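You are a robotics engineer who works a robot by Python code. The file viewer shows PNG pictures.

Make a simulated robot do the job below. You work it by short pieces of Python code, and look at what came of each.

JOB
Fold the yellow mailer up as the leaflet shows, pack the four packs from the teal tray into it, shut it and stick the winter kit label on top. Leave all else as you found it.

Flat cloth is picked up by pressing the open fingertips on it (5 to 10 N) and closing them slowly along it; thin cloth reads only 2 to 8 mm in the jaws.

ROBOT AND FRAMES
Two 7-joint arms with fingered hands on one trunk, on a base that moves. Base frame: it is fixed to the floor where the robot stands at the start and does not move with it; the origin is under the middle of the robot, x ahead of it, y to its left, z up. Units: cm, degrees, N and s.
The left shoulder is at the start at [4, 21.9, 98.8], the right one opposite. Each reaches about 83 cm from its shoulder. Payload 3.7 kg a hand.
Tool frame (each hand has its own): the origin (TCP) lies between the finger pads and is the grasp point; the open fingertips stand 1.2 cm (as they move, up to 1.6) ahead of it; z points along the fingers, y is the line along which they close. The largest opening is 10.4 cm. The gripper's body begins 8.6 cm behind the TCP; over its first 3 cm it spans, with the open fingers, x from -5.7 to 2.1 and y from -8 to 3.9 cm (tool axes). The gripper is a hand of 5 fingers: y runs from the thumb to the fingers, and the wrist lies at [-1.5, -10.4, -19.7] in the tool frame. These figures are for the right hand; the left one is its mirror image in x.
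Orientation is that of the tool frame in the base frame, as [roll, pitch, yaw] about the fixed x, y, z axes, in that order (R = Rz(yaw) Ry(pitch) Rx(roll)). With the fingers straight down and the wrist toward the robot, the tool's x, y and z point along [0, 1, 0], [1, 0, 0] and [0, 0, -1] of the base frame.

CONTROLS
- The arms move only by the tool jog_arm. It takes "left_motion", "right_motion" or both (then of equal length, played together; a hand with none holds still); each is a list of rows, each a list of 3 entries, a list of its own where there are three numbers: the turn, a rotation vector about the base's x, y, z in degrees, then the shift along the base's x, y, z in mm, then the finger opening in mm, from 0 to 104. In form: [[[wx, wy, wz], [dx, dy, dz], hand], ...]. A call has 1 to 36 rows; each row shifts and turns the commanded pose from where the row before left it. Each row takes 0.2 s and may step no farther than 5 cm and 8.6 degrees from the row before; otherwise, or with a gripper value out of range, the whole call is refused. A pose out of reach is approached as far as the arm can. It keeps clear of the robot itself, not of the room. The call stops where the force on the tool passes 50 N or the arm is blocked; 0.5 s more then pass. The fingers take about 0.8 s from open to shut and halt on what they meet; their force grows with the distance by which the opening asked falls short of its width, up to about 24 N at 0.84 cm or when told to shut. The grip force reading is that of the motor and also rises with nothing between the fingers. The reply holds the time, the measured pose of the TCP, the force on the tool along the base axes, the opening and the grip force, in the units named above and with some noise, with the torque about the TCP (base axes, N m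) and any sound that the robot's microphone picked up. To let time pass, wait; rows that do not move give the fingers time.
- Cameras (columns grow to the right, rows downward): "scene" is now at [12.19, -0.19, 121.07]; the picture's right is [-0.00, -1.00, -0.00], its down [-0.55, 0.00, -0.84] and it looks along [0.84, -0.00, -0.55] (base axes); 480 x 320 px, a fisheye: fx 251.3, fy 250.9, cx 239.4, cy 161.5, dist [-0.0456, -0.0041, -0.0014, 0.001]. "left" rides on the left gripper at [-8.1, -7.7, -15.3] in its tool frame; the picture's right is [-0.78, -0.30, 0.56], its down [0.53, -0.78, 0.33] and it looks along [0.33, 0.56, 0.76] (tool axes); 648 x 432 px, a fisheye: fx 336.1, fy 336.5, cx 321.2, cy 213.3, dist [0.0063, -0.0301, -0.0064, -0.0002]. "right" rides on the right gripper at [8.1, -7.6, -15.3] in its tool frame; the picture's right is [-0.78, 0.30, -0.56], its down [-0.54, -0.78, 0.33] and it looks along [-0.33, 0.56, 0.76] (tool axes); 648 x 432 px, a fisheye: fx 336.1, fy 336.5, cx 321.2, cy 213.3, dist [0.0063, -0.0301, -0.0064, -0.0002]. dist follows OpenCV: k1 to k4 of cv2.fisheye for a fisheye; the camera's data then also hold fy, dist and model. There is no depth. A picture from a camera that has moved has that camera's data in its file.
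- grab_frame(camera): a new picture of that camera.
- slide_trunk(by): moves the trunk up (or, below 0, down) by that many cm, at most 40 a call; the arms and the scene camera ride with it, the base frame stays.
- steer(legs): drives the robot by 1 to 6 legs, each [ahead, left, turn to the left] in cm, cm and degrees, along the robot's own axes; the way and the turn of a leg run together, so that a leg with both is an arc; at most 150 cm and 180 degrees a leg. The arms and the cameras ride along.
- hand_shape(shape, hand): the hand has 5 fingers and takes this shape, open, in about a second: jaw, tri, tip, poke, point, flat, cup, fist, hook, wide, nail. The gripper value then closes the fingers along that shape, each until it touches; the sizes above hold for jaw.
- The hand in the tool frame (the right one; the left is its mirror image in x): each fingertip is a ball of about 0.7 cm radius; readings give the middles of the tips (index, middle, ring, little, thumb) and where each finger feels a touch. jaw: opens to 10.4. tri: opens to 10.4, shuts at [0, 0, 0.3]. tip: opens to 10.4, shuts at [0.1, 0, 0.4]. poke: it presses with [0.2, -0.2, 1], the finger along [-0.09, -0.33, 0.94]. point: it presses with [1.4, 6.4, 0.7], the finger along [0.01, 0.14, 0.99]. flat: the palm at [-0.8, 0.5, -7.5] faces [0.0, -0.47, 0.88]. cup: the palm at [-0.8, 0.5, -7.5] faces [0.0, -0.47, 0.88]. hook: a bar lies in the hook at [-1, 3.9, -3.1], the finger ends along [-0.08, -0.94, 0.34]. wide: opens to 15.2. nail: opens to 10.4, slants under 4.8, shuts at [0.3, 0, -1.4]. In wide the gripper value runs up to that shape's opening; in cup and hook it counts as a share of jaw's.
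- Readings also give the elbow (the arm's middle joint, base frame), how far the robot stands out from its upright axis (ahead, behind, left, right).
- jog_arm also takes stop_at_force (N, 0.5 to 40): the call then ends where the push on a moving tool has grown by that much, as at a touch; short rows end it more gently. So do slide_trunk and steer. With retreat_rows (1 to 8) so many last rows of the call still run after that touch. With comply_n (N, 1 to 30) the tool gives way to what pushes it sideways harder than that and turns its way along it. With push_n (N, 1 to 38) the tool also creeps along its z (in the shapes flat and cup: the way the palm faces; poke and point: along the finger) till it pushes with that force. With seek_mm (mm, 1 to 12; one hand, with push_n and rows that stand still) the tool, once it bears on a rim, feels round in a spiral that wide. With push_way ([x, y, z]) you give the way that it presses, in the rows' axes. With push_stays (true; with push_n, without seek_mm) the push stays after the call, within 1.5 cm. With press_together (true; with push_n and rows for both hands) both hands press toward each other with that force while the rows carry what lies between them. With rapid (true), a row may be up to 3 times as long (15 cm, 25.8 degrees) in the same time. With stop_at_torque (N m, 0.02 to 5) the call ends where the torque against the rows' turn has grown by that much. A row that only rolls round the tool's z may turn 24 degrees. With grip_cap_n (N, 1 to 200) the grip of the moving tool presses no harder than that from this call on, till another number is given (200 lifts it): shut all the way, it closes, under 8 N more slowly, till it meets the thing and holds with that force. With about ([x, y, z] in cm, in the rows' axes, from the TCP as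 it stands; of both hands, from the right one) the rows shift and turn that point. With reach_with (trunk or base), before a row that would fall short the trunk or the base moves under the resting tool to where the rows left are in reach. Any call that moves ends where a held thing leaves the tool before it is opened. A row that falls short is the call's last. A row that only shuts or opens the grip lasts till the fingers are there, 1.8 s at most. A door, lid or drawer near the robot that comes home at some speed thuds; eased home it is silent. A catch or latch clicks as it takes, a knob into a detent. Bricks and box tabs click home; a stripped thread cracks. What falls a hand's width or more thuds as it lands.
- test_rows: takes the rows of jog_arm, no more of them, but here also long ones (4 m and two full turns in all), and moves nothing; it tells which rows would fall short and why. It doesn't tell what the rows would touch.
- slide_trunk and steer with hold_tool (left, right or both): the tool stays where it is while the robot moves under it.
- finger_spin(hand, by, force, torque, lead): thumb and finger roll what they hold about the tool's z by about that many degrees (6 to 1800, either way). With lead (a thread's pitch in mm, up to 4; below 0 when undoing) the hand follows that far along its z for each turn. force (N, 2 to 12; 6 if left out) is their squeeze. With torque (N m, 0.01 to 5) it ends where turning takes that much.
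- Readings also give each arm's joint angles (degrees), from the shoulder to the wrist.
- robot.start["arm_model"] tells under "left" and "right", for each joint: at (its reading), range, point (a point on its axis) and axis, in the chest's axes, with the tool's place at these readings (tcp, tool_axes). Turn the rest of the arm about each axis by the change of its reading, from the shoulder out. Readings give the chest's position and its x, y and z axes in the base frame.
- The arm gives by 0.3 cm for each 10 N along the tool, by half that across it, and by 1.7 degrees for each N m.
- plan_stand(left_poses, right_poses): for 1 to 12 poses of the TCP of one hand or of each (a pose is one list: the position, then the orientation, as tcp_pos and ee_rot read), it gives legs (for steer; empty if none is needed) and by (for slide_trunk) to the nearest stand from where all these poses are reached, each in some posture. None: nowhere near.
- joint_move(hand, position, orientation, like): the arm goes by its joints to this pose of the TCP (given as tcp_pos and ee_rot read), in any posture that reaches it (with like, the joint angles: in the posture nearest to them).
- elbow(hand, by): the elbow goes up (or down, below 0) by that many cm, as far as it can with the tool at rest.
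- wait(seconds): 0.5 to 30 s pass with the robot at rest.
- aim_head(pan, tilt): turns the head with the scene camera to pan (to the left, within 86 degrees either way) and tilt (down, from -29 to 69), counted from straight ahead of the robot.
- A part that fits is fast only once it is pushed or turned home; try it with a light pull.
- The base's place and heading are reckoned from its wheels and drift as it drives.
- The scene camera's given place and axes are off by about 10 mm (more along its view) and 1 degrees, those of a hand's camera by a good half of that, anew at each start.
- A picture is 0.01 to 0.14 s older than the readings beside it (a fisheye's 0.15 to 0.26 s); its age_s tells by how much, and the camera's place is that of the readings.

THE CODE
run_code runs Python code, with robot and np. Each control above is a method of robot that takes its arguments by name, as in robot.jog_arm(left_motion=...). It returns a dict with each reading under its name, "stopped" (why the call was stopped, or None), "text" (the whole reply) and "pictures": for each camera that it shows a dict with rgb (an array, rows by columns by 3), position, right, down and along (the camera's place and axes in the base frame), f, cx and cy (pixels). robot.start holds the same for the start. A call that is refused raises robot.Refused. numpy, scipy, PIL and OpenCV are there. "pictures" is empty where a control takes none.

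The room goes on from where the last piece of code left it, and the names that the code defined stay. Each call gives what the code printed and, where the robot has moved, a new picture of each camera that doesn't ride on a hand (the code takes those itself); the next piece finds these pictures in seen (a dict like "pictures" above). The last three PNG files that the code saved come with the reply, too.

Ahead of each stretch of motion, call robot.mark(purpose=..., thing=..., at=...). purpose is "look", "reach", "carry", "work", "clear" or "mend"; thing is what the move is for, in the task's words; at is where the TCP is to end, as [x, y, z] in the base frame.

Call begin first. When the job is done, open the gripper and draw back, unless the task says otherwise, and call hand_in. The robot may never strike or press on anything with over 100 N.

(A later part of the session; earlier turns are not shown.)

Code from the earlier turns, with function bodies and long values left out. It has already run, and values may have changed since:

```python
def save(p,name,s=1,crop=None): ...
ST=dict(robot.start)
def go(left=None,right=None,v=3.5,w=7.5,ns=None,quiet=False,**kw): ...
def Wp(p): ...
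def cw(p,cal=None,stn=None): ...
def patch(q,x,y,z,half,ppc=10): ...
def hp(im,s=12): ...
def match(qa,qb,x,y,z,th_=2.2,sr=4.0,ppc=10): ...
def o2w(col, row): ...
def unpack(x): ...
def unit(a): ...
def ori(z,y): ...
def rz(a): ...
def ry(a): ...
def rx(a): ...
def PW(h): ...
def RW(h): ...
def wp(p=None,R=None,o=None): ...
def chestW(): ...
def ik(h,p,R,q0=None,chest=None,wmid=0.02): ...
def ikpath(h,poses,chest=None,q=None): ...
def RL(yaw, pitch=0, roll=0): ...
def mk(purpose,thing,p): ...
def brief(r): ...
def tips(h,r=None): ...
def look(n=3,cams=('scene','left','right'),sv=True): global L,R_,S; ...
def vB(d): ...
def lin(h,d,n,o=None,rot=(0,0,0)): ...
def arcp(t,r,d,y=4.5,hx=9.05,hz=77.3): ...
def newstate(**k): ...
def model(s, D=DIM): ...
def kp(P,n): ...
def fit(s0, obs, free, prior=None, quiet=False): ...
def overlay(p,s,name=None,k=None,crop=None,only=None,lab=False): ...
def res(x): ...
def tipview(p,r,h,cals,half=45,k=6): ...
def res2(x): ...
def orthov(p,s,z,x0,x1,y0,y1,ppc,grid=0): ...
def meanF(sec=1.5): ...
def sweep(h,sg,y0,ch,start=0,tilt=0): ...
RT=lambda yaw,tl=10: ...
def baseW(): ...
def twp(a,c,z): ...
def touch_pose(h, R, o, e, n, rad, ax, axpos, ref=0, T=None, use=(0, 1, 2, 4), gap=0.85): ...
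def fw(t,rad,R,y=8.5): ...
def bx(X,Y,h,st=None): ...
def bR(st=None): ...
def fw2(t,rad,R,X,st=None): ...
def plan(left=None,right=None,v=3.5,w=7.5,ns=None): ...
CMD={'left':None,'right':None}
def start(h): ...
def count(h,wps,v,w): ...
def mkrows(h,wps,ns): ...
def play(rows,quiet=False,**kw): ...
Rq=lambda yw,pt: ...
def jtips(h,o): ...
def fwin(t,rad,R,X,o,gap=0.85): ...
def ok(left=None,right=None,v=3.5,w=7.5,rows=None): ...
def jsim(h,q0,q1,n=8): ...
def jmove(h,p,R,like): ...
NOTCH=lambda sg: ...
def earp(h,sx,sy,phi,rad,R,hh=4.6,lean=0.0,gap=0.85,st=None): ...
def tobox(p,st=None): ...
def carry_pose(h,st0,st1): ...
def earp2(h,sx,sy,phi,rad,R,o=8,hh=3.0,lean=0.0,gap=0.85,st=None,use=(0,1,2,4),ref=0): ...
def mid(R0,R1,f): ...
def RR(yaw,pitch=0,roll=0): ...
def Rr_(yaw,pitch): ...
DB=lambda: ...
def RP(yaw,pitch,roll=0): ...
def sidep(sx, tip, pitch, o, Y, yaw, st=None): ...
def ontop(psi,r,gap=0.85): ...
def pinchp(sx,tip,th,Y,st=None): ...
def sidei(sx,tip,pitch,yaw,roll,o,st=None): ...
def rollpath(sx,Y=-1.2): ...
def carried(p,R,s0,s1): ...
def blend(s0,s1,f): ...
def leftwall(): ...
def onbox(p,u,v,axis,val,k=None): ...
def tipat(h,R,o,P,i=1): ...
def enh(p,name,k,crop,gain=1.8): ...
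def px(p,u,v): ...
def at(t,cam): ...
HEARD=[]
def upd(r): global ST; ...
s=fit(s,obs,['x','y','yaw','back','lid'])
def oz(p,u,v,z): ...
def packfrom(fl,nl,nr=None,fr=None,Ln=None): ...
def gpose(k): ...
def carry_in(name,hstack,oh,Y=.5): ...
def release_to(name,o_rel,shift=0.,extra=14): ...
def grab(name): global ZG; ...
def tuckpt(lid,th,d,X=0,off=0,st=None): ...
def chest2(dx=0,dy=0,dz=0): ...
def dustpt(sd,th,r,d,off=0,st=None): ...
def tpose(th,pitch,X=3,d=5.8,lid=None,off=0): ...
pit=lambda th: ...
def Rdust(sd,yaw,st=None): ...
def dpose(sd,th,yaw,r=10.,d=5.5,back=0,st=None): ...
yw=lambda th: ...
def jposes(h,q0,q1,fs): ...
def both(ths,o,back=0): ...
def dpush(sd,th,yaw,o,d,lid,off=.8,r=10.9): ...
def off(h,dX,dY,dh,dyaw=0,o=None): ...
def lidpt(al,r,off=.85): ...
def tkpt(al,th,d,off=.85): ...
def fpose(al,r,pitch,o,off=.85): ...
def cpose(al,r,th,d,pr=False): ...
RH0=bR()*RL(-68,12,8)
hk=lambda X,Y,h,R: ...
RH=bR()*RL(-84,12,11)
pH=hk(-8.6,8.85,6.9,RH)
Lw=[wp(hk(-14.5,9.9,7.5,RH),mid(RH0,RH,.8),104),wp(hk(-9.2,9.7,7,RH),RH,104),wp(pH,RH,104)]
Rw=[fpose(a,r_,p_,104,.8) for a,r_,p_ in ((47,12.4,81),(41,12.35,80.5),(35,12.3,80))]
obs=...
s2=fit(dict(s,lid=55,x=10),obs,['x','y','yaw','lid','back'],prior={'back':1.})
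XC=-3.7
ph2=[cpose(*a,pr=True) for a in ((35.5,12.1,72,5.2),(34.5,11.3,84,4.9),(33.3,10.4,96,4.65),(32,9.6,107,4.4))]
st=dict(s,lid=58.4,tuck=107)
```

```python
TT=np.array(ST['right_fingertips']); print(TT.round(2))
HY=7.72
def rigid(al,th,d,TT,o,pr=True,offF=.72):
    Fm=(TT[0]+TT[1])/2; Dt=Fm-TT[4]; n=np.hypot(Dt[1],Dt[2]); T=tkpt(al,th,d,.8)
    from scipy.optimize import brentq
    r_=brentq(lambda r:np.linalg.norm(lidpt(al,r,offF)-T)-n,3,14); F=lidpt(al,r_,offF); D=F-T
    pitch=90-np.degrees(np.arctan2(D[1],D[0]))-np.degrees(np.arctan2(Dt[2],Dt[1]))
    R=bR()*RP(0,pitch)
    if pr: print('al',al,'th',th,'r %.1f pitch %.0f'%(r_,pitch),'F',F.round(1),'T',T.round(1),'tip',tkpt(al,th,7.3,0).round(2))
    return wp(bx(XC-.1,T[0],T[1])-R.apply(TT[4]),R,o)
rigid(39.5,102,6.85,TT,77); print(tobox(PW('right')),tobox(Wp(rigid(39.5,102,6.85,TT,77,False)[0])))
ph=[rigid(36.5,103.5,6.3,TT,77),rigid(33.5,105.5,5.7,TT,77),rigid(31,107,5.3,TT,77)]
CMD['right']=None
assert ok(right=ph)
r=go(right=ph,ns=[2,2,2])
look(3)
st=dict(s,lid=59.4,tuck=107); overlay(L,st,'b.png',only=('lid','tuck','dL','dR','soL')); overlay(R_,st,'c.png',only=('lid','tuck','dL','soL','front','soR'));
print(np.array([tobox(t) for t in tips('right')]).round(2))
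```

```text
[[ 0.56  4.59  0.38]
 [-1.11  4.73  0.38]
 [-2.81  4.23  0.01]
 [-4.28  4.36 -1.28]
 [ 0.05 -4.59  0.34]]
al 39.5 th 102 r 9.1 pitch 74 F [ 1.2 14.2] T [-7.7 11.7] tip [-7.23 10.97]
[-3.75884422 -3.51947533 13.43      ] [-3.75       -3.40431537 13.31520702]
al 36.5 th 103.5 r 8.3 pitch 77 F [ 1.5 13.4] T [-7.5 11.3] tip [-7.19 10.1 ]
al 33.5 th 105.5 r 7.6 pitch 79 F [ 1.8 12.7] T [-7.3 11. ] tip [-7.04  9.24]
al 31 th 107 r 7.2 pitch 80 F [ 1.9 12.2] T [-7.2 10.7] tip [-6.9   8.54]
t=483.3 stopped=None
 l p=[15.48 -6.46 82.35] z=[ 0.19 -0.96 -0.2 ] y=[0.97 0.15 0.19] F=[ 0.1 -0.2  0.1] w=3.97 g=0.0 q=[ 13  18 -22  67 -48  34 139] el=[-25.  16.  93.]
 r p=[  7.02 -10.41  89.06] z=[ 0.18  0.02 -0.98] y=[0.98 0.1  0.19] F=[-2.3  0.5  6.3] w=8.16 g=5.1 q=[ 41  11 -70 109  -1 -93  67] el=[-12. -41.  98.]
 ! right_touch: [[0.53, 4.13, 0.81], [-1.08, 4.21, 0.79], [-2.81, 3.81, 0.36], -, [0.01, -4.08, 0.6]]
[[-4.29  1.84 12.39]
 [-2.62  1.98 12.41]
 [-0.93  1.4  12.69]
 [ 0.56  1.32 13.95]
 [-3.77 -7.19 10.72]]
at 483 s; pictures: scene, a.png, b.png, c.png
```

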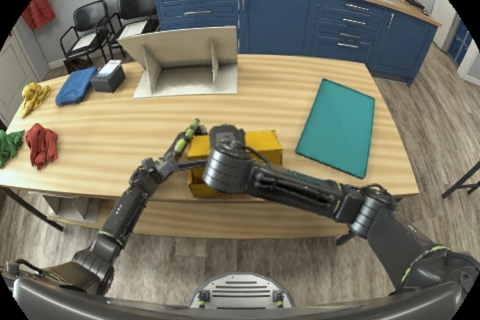

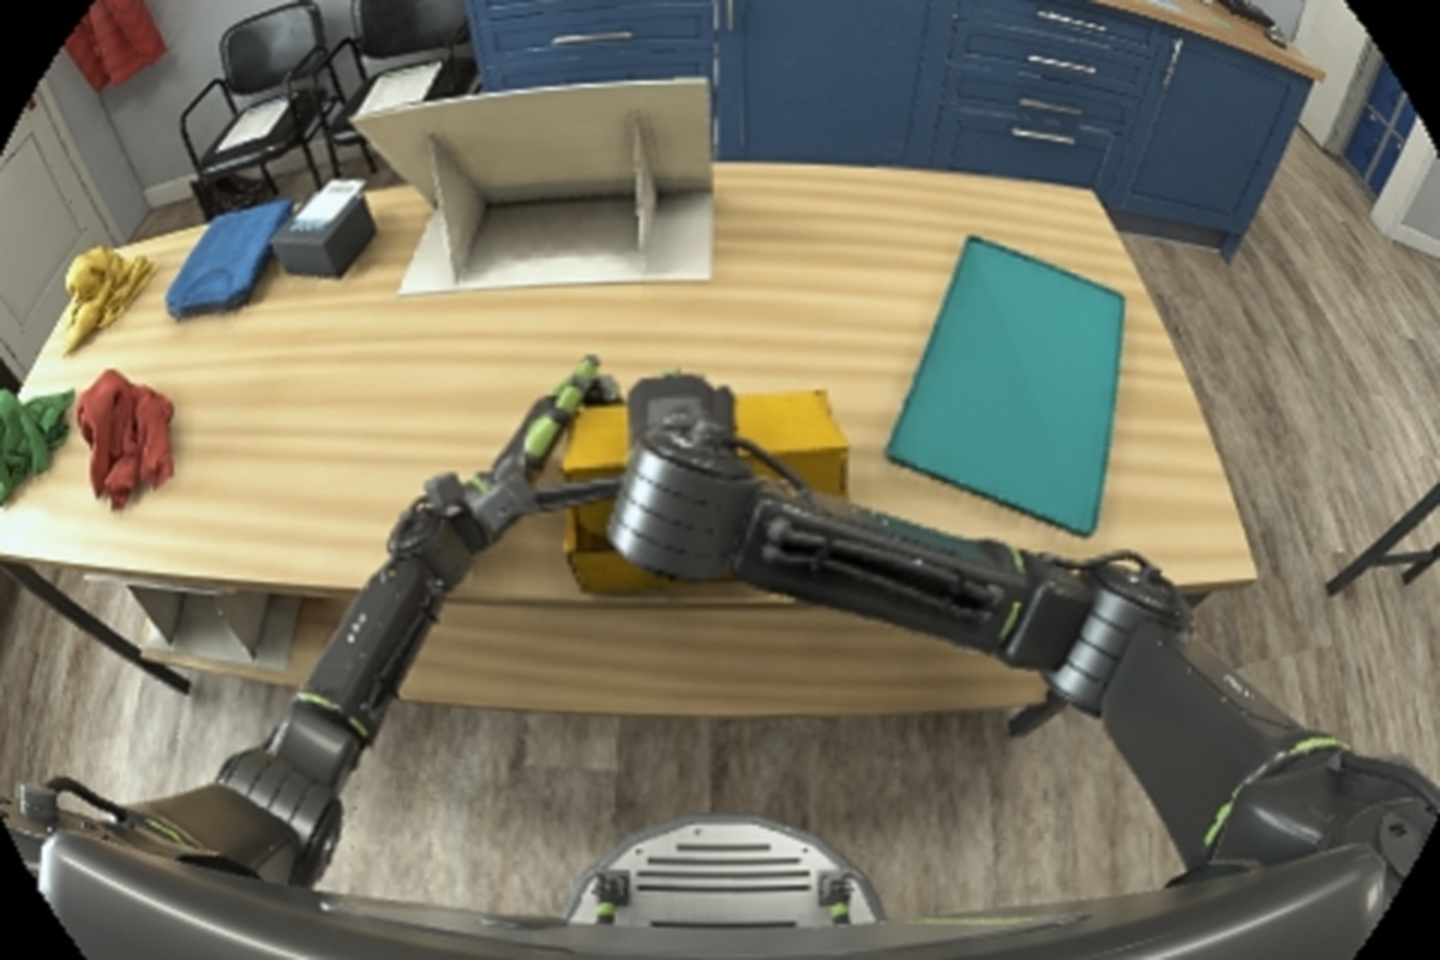

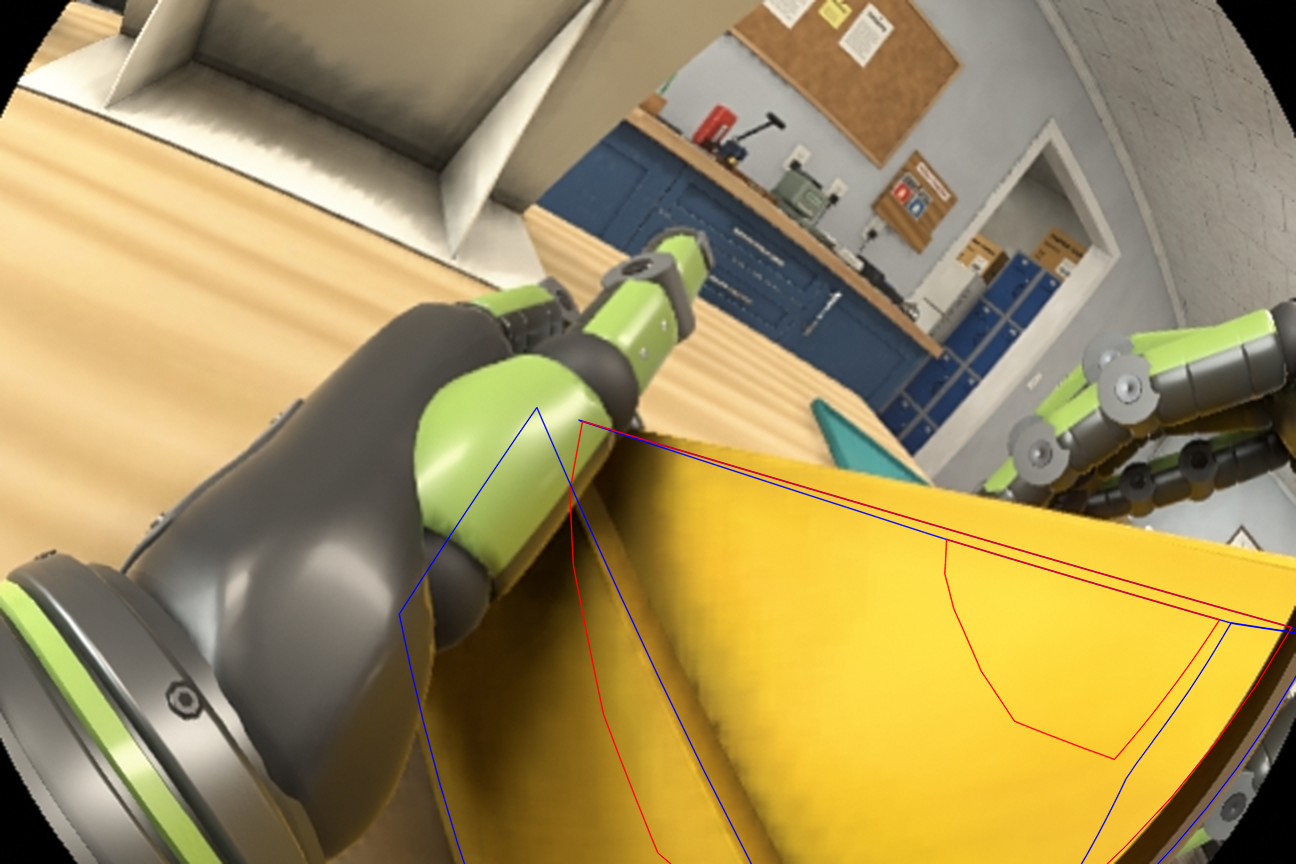

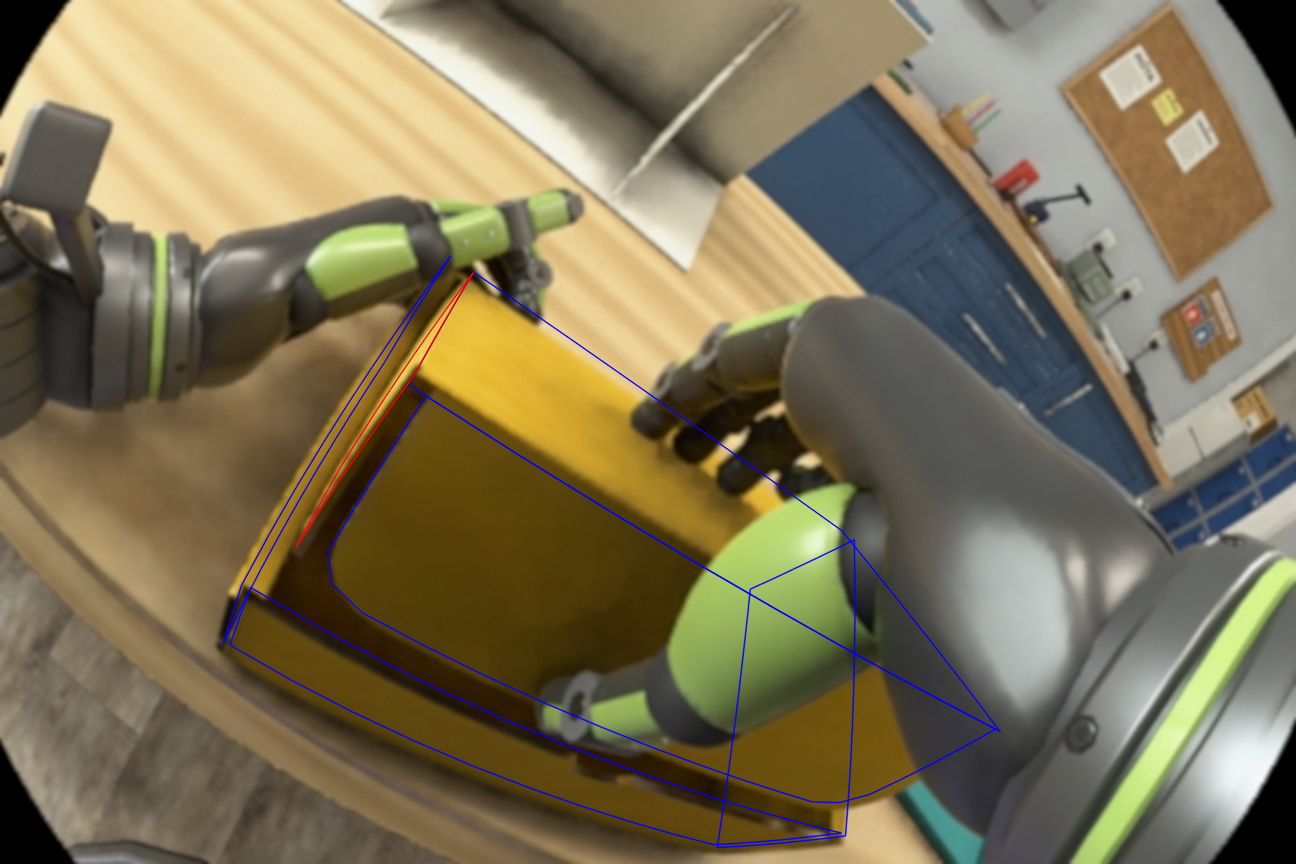

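```python
ph=[rigid(28,107,4.9,TT,77),rigid(25,106.5,4.55,TT,77),rigid(22,105,4.2,TT,77)]
assert ok(right=ph)
r=go(right=ph,ns=[2,2,2],stop_at_force=9)
look(3)
st=dict(s,lid=67.5,tuck=105); overlay(L,st,'b.png',only=('lid','tuck','dL','dR','soL')); overlay(R_,st,'c.png',only=('lid','tuck','dL','soL','front','soR'));
print(np.array([tobox(t) for t in tips('right')]).round(2))
```

```text
al 28 th 107 r 7.0 pitch 80 F [ 1.9 11.8] T [-7.2 10.3] tip [-6.92  7.78]
al 25 th 106.5 r 6.9 pitch 80 F [ 1.8 11.5] T [-7.3  9.9] tip [-6.95  7.02]
al 22 th 105 r 6.9 pitch 79 F [ 1.6 11.1] T [-7.5  9.4] tip [-7.08  6.27]
t=484.8 stopped=None
 l p=[15.51 -6.47 82.35] z=[ 0.19 -0.96 -0.2 ] y=[0.97 0.15 0.19] F=[ 0.5  0.5 -0.8] w=3.97 g=0.1 q=[ 13  18 -22  67 -48  34 139] el=[-25.  16.  93.]
 r p=[  6.73 -10.55  87.94] z=[ 0.2   0.03 -0.98] y=[0.98 0.1  0.2 ] F=[-3.3 -0.   6.6] w=8.15 g=5.2 q=[ 40  11 -71 108  -4 -91  68] el=[-13. -41.  98.]
 ! right_touch: [[0.44, 4.26, 0.89], [-1.34, 4.47, 1.03], -, -, [-0.08, -4.05, 0.58]]
[[-4.12  1.4  11.31]
 [-2.5   1.67 11.34]
 [-0.81  1.09 11.61]
 [ 0.68  0.98 12.88]
 [-3.6  -7.44  9.54]]
at 485 s; pictures: scene, a.png, b.png, c.png
```

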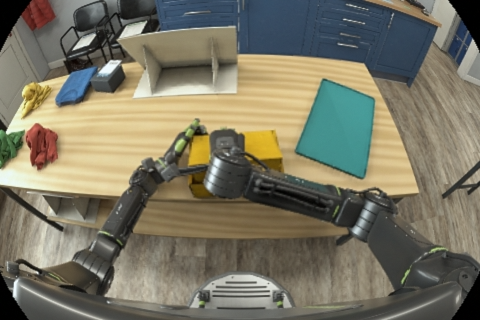

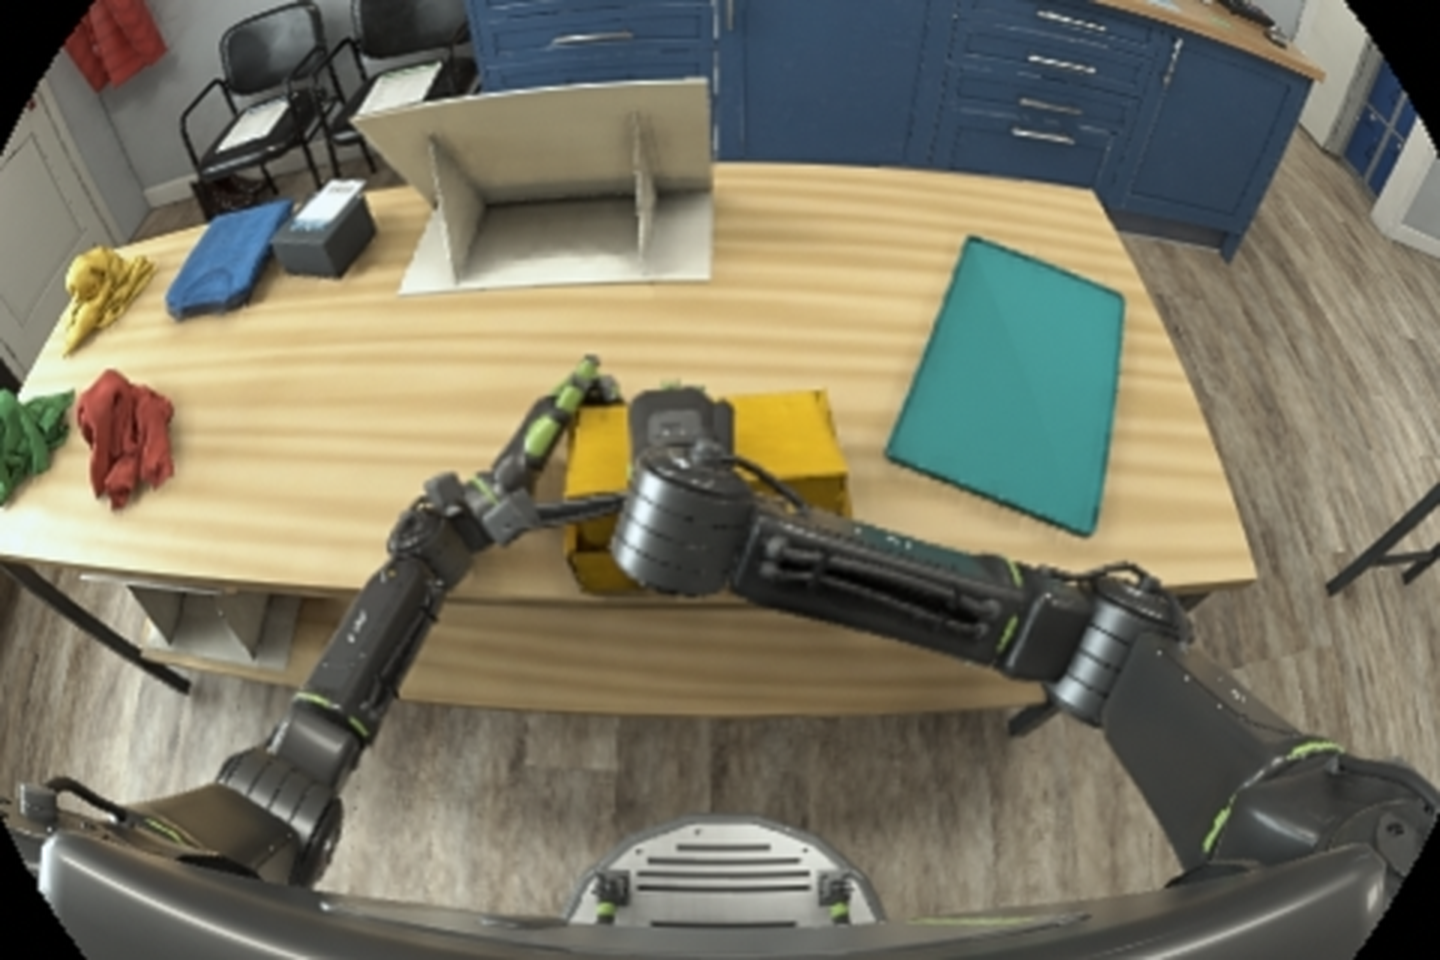

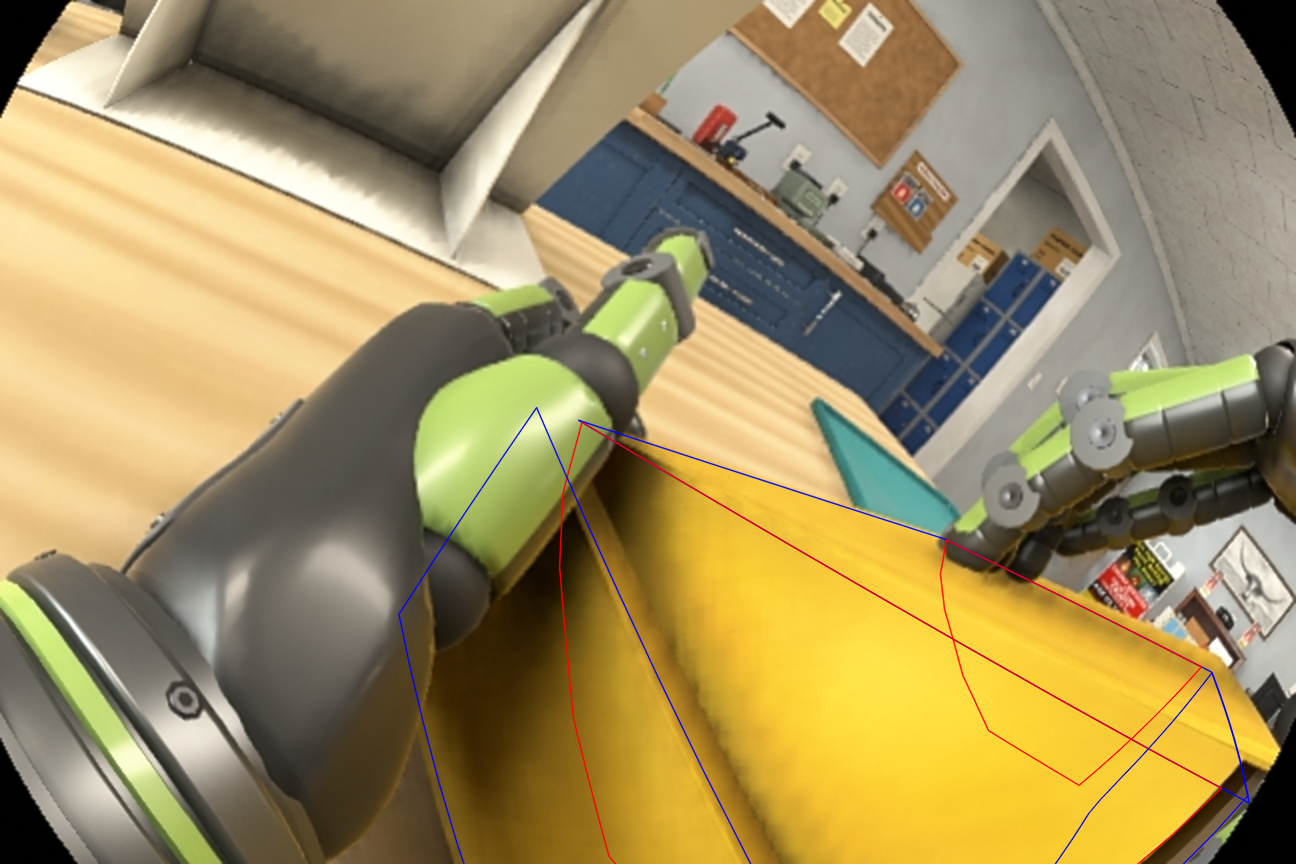

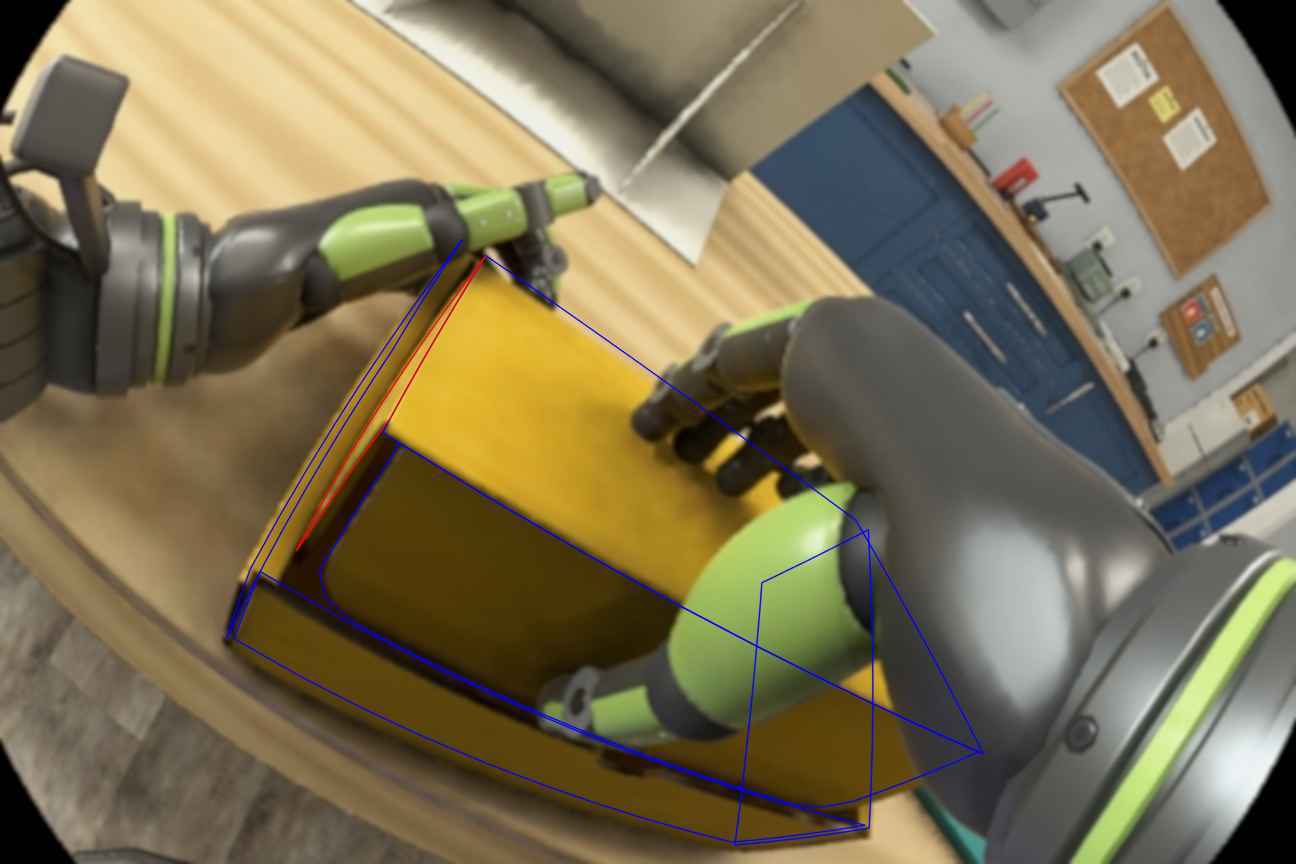

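```python
XC=-3.6
ph=[fpose(21,6.9,79,104,.72)]
dn=[fpose(12,7.,80,104,.72),fpose(3,7.1,81,104,.72)]
assert ok(right=ph+dn)
r=go(right=ph,ns=[3])
look(1,cams=('right',),sv=False); save(R_,'a.png',2)
if not r['stopped']:
    r=go(right=dn,ns=[3,3],stop_at_force=14)
look(3)
st=dict(s,lid=86,tuck=93); overlay(L,st,'b.png',only=('lid','soL')); overlay(R_,st,'c.png',only=('lid','soL','front','soR'));
print(np.array([tobox(t) for t in tips('right')]).round(2))
```

```text
t=486.0 stopped=None
 l p=[15.51 -6.46 82.32] z=[ 0.19 -0.96 -0.2 ] y=[0.97 0.15 0.19] F=[ 0.5 -0.3  0. ] w=3.97 g=0.0 q=[ 13  19 -22  67 -48  34 139] el=[-25.  16.  93.]
 r p=[  5.54 -10.86  87.18] z=[ 0.19  0.02 -0.98] y=[0.98 0.1  0.19] F=[-0.3 -0.3 -0.2] w=9.63 g=0.1 q=[ 38  12 -72 110  -5 -92  68] el=[-13. -42.  97.]
t=487.7 stopped=None
 l p=[15.51 -6.46 82.33] z=[ 0.19 -0.96 -0.2 ] y=[0.97 0.15 0.19] F=[-0.7 -0.4  0.2] w=3.97 g=0.1 q=[ 13  18 -22  67 -48  34 139] el=[-25.  16.  93.]
 r p=[  4.6  -10.68  85.96] z=[ 0.17  0.02 -0.99] y=[0.98 0.1  0.17] F=[ 2.4 -0.7  3.2] w=10.4 g=0.1 q=[ 38  12 -73 109  -4 -92  69] el=[-14. -42.  97.]
 ! right_touch: [[0.77, 5.65, 0.89], [-1.12, 6.32, 1.09], -, -, -]
[[ -4.42   0.66   9.53]
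 [ -2.53   0.9    9.49]
 [ -0.86   0.72   9.76]
 [  0.67   0.13  11.7 ]
 [ -3.72 -10.97   7.63]]
at 488 s; pictures: scene, a.png, b.png, c.png
```

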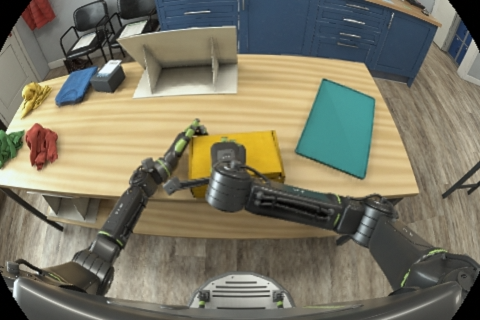

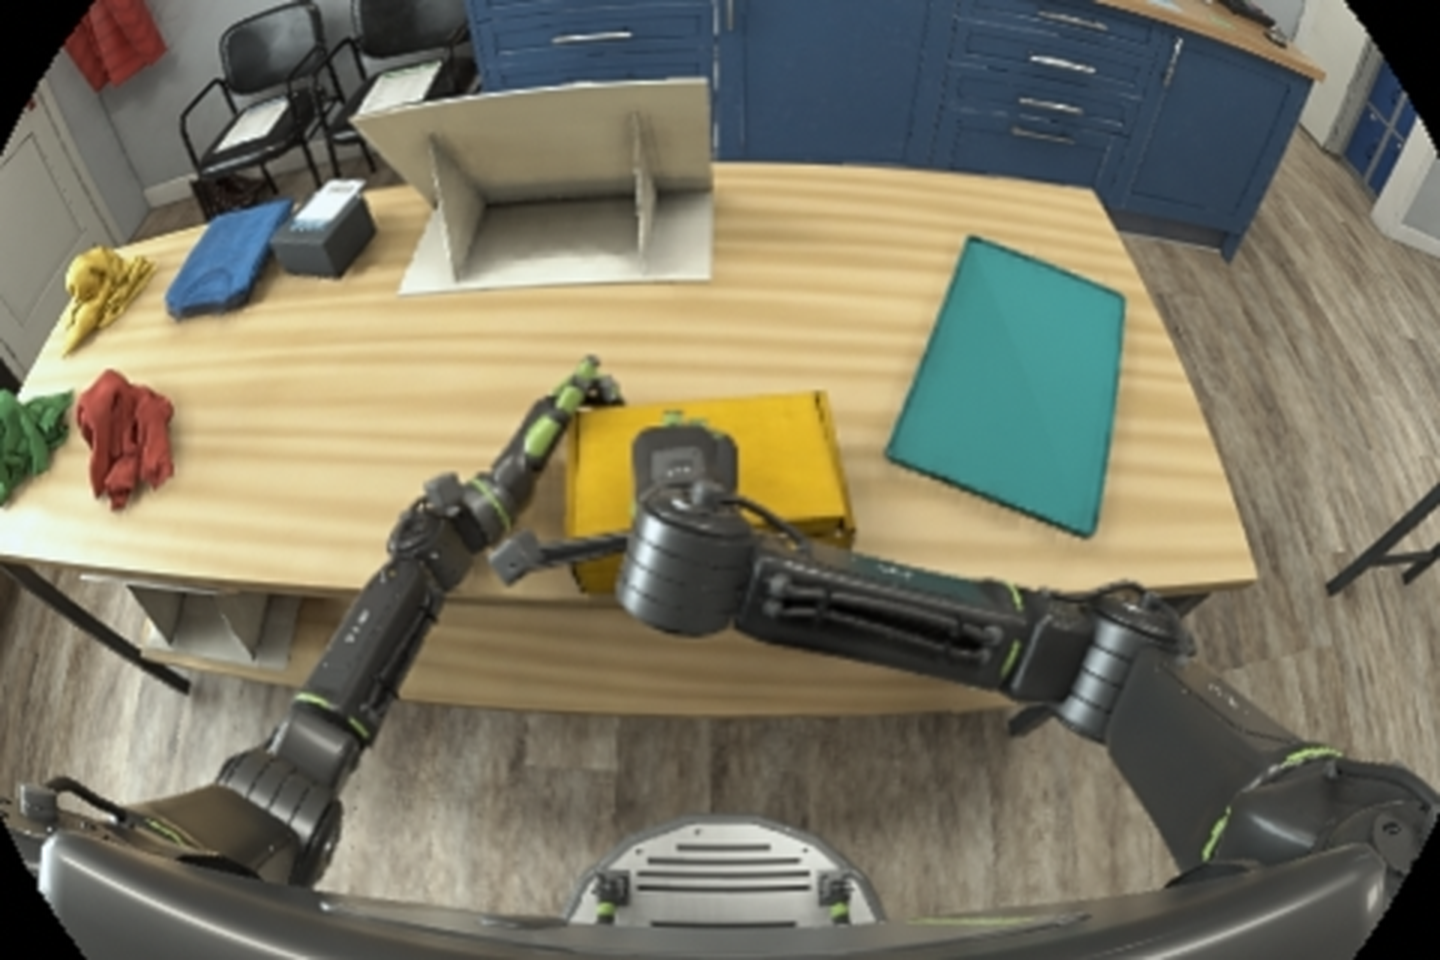

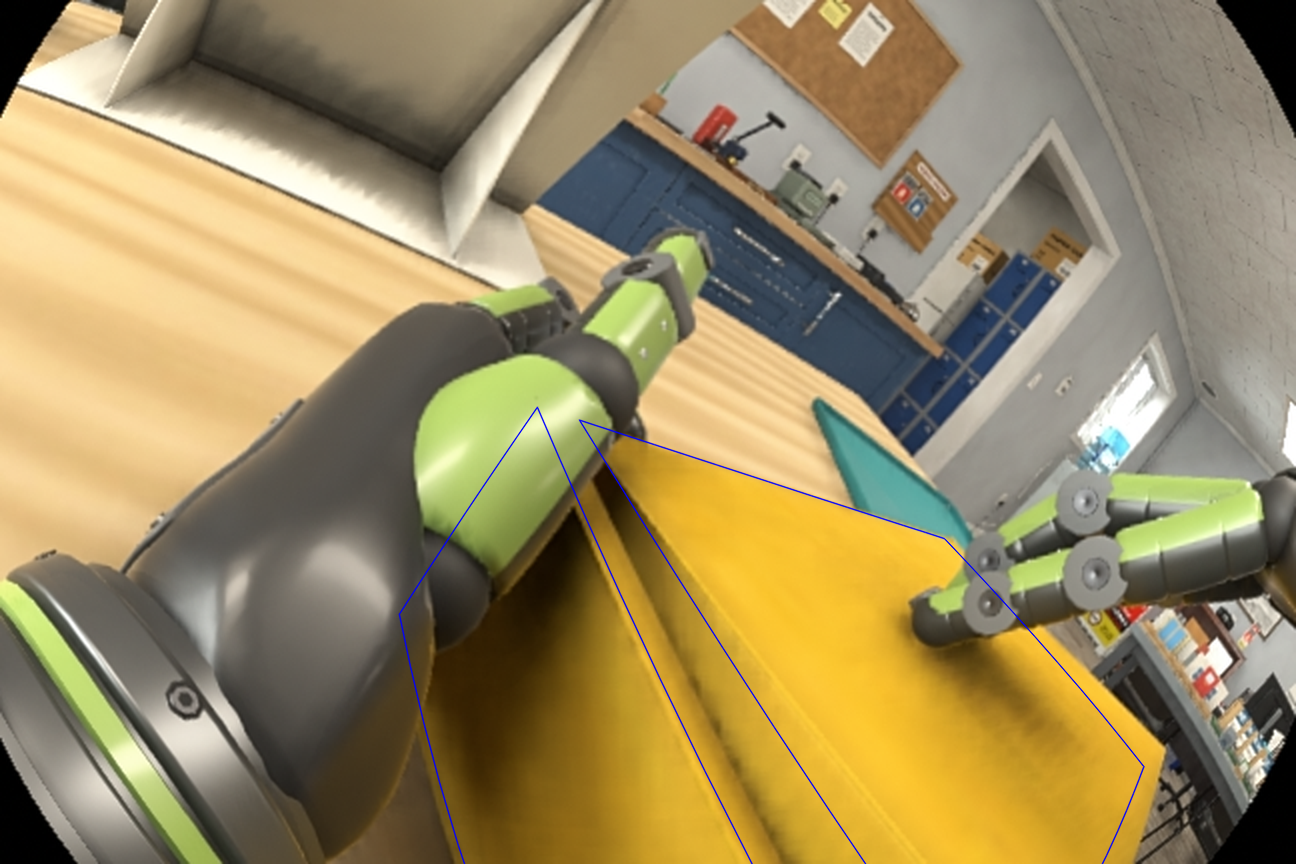

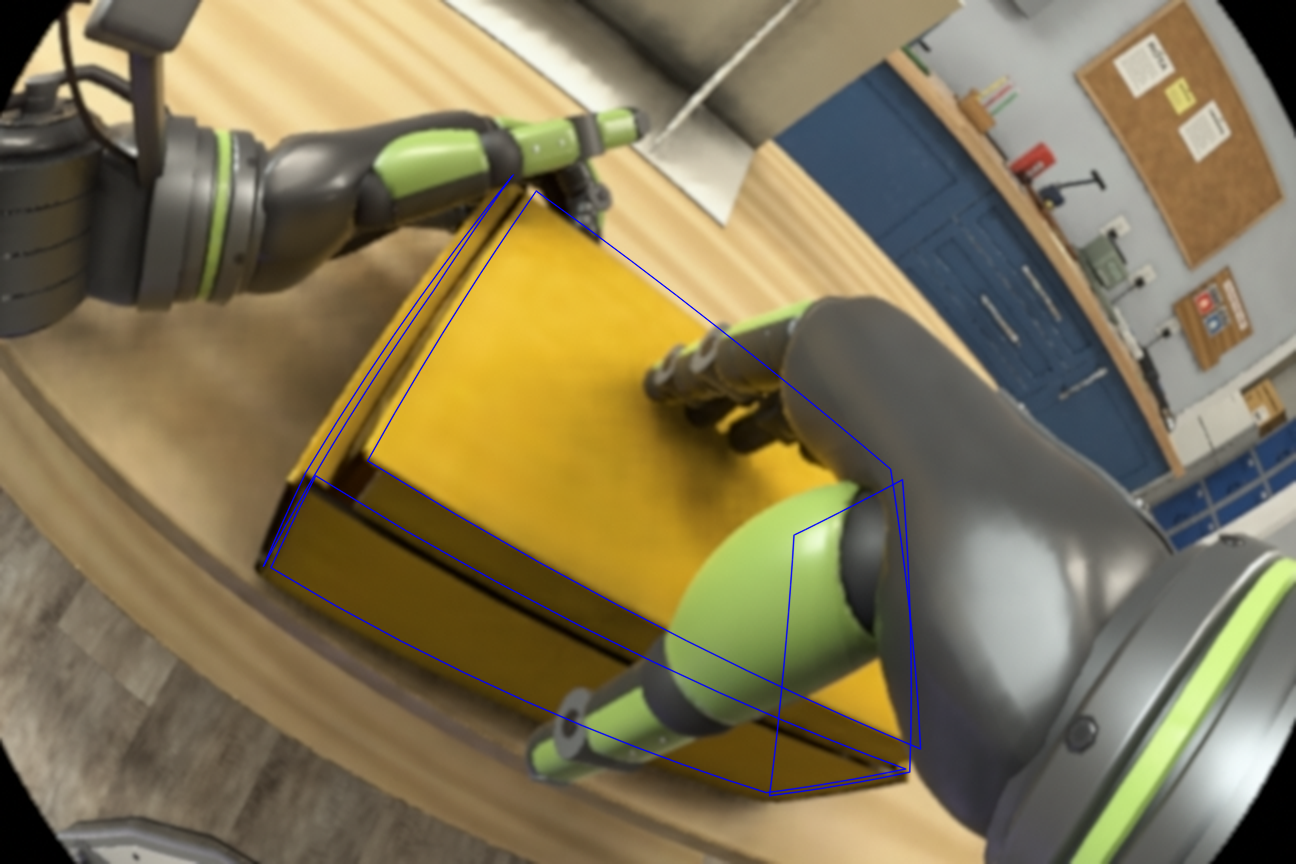

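```python
r=play({'right':lin('right',[0,0,-1.7],7,104)},stop_at_force=10)
print(r['text'][:200]); print(HEARD[-2:])
look(3)
st=dict(s,lid=90.4,tuck=90); overlay(L,st,'b.png',only=('lid','soL')); overlay(R_,st,'c.png',only=('lid','soL','front','soR'));
print(np.array([tobox(t) for t in tips('right')]).round(2))
```

```text
t=490.0 stopped=stopped in row 7 (right hand): the force on the tool changed by as much as was asked; the commanded pose now lies on the row's line, as far along as the tool got
 l p=[15.49 -6.47 82.35] z=[ 0.19 -0.96 -0.2 ] y=[0.97 0.15 0.19] F=[ 0.1 -0.3  0.6] w=3.97 g=0.0 q=[ 13  18 -22  67 -48  34 139] el=[-25.  16.  93.]
 r p=[  4.53 -10.57  85.08] z=[ 0.18  0.02 -0.98] y=[0.98 0.1  0.18] F=[-1.7  0.   3.2] w=10.33 g=0.1 q=[ 36  12 -74 108  -6 -90  70] el=[-14. -42.  97.]
 ! right_touch: [-, [-1.0, 5.87, 1.2], -, -, -]
 ! stopped in row 7 (right hand): the force on the tool changed by as much as was asked; the commanded pose now lies on the row's line, as far along as the tool got
time: 490.0
left_tcp_pos: [99.01, 8.59, 82.35]
left_ee_rot: [136.2, 73.9, -92.1]
left_ft_force: [-0.2, 0.2, 0.6]
left_moment: [-0.01, -0.04, 0.03]
left_gripper_width: 3.97
left_finger_force: 0.0
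left_
[]
[[ -4.44   0.71   8.65]
 [ -2.75   0.38   8.5 ]
 [ -0.97   0.65   8.95]
 [  0.57   0.03  10.87]
 [ -3.85 -11.01   6.67]]
at 490 s; pictures: scene, a.png, b.png, c.png
```

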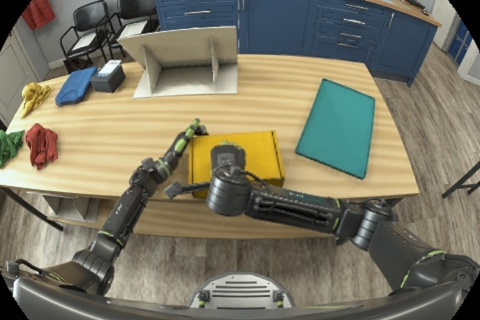

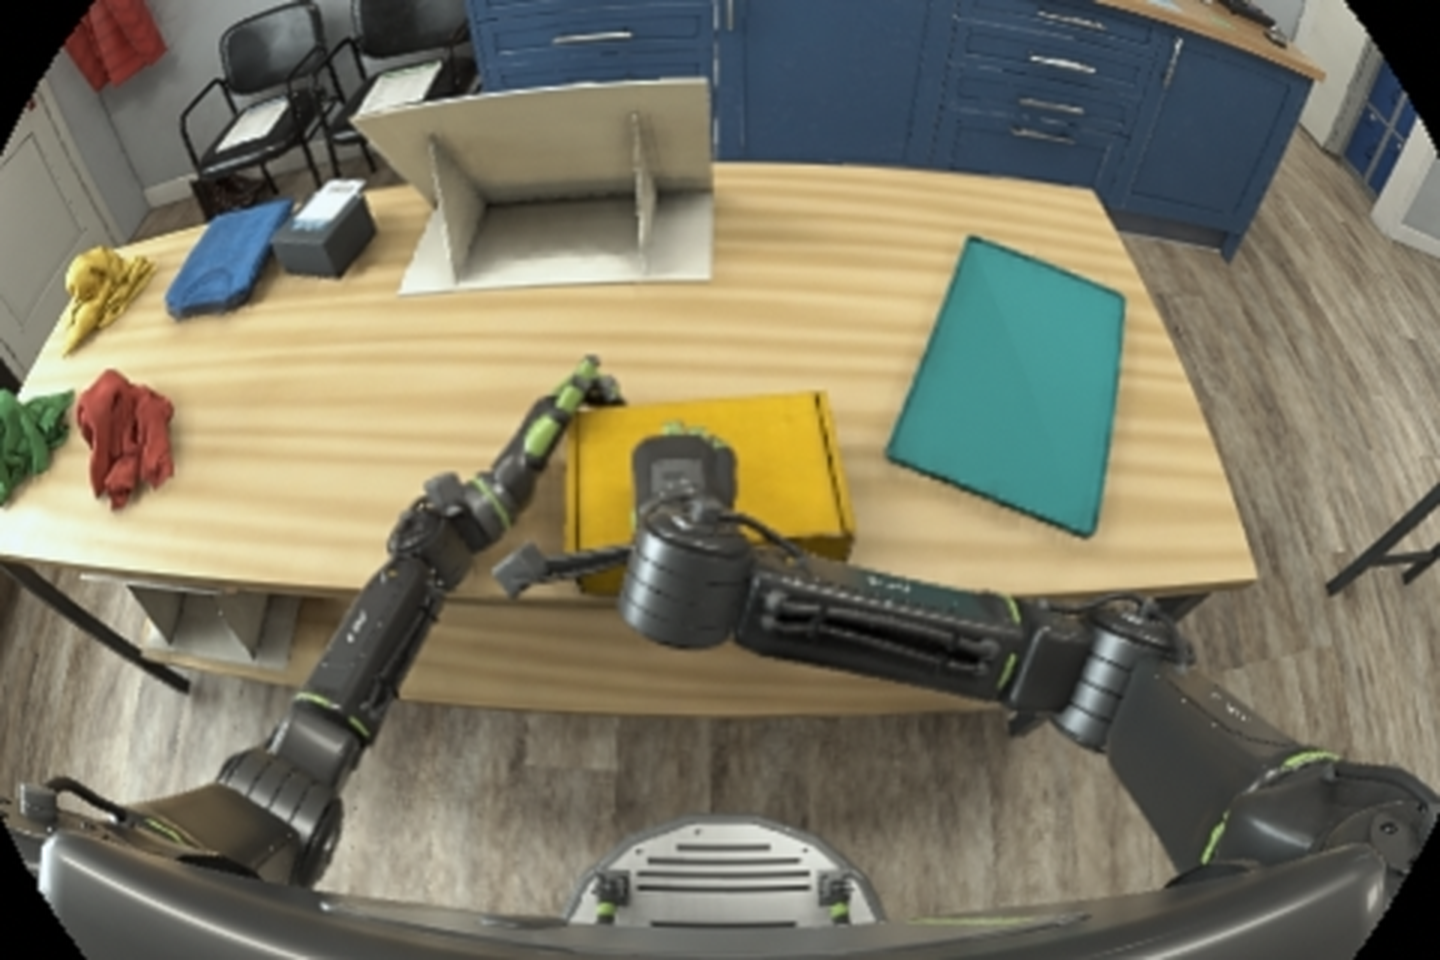

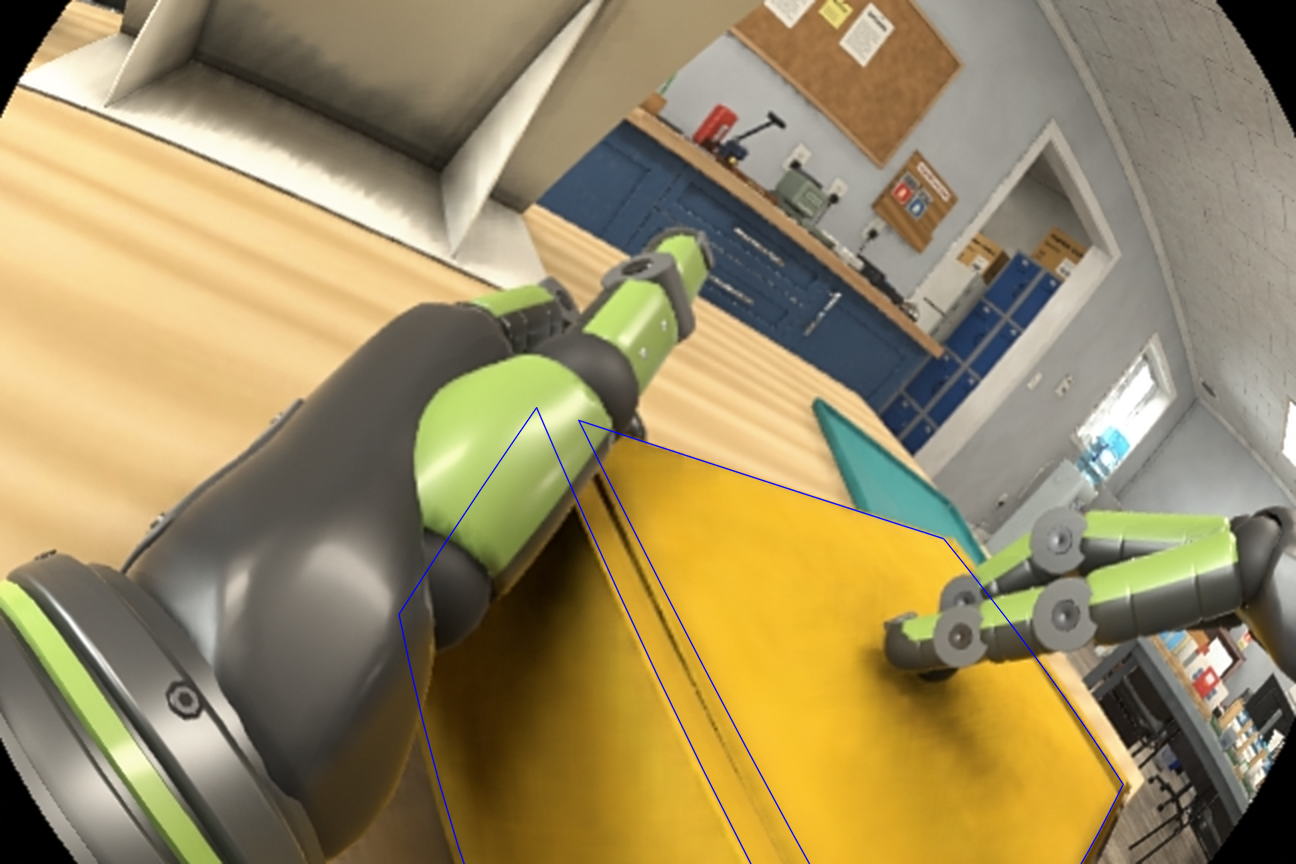

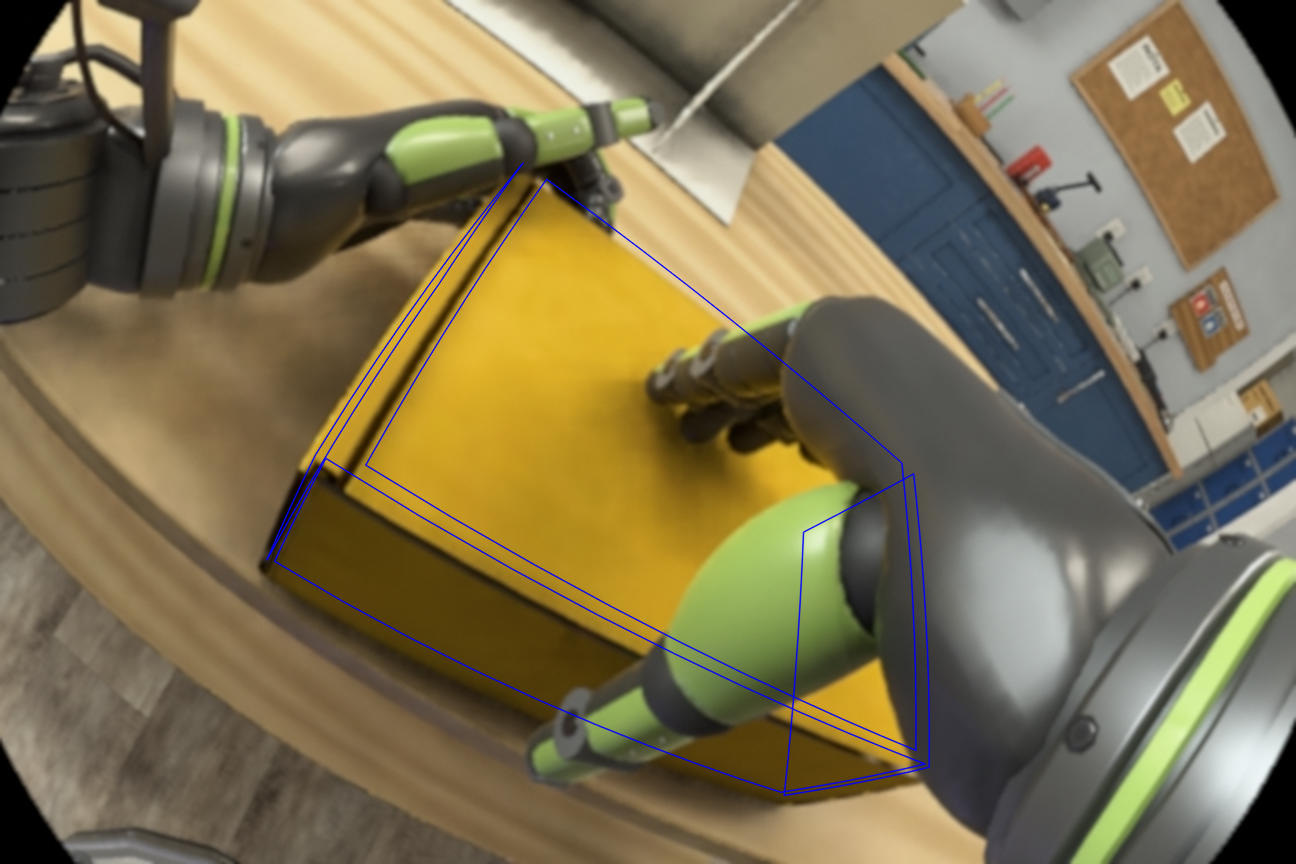

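```python
CMD['left']=CMD['right']=None
pR0,RR0=PW('right'),RW('right')
Rw=[off('right',.5,0,2.5,0,104),off('right',6,-.5,6.5,6,90)]
Lw=[off('left',-1,1,0,0,104),off('left',-8.5,1.2,.8,6,104)]
mk('clear','lid of the mailer',Wp(Rw[-1][0]))
r=go(left=Lw,right=Rw,ns=[2,3])
look(3)
st=dict(s,lid=90.4,tuck=90); overlay(L,st,'b.png',only=('lid','soL')); overlay(R_,st,'c.png',only=('lid','soL','front','soR'));
```

```text
t=491.7 stopped=None
 l p=[15.92  2.13 83.02] z=[ 0.28 -0.94 -0.2 ] y=[0.95 0.24 0.19] F=[-0.1 -0.8 -0.4] w=3.97 g=0.0 q=[ 10  25 -16  68 -43  35 140] el=[-27.  19.  94.]
 r p=[  4.63 -16.73  91.49] z=[ 0.16  0.03 -0.99] y=[0.97 0.2  0.16] F=[-1.   0.4  0.8] w=8.98 g=0.0 q=[ 40  23 -66 124   7 -93  61] el=[-13. -48.  99.]
at 492 s; pictures: scene, a.png, b.png, c.png
```

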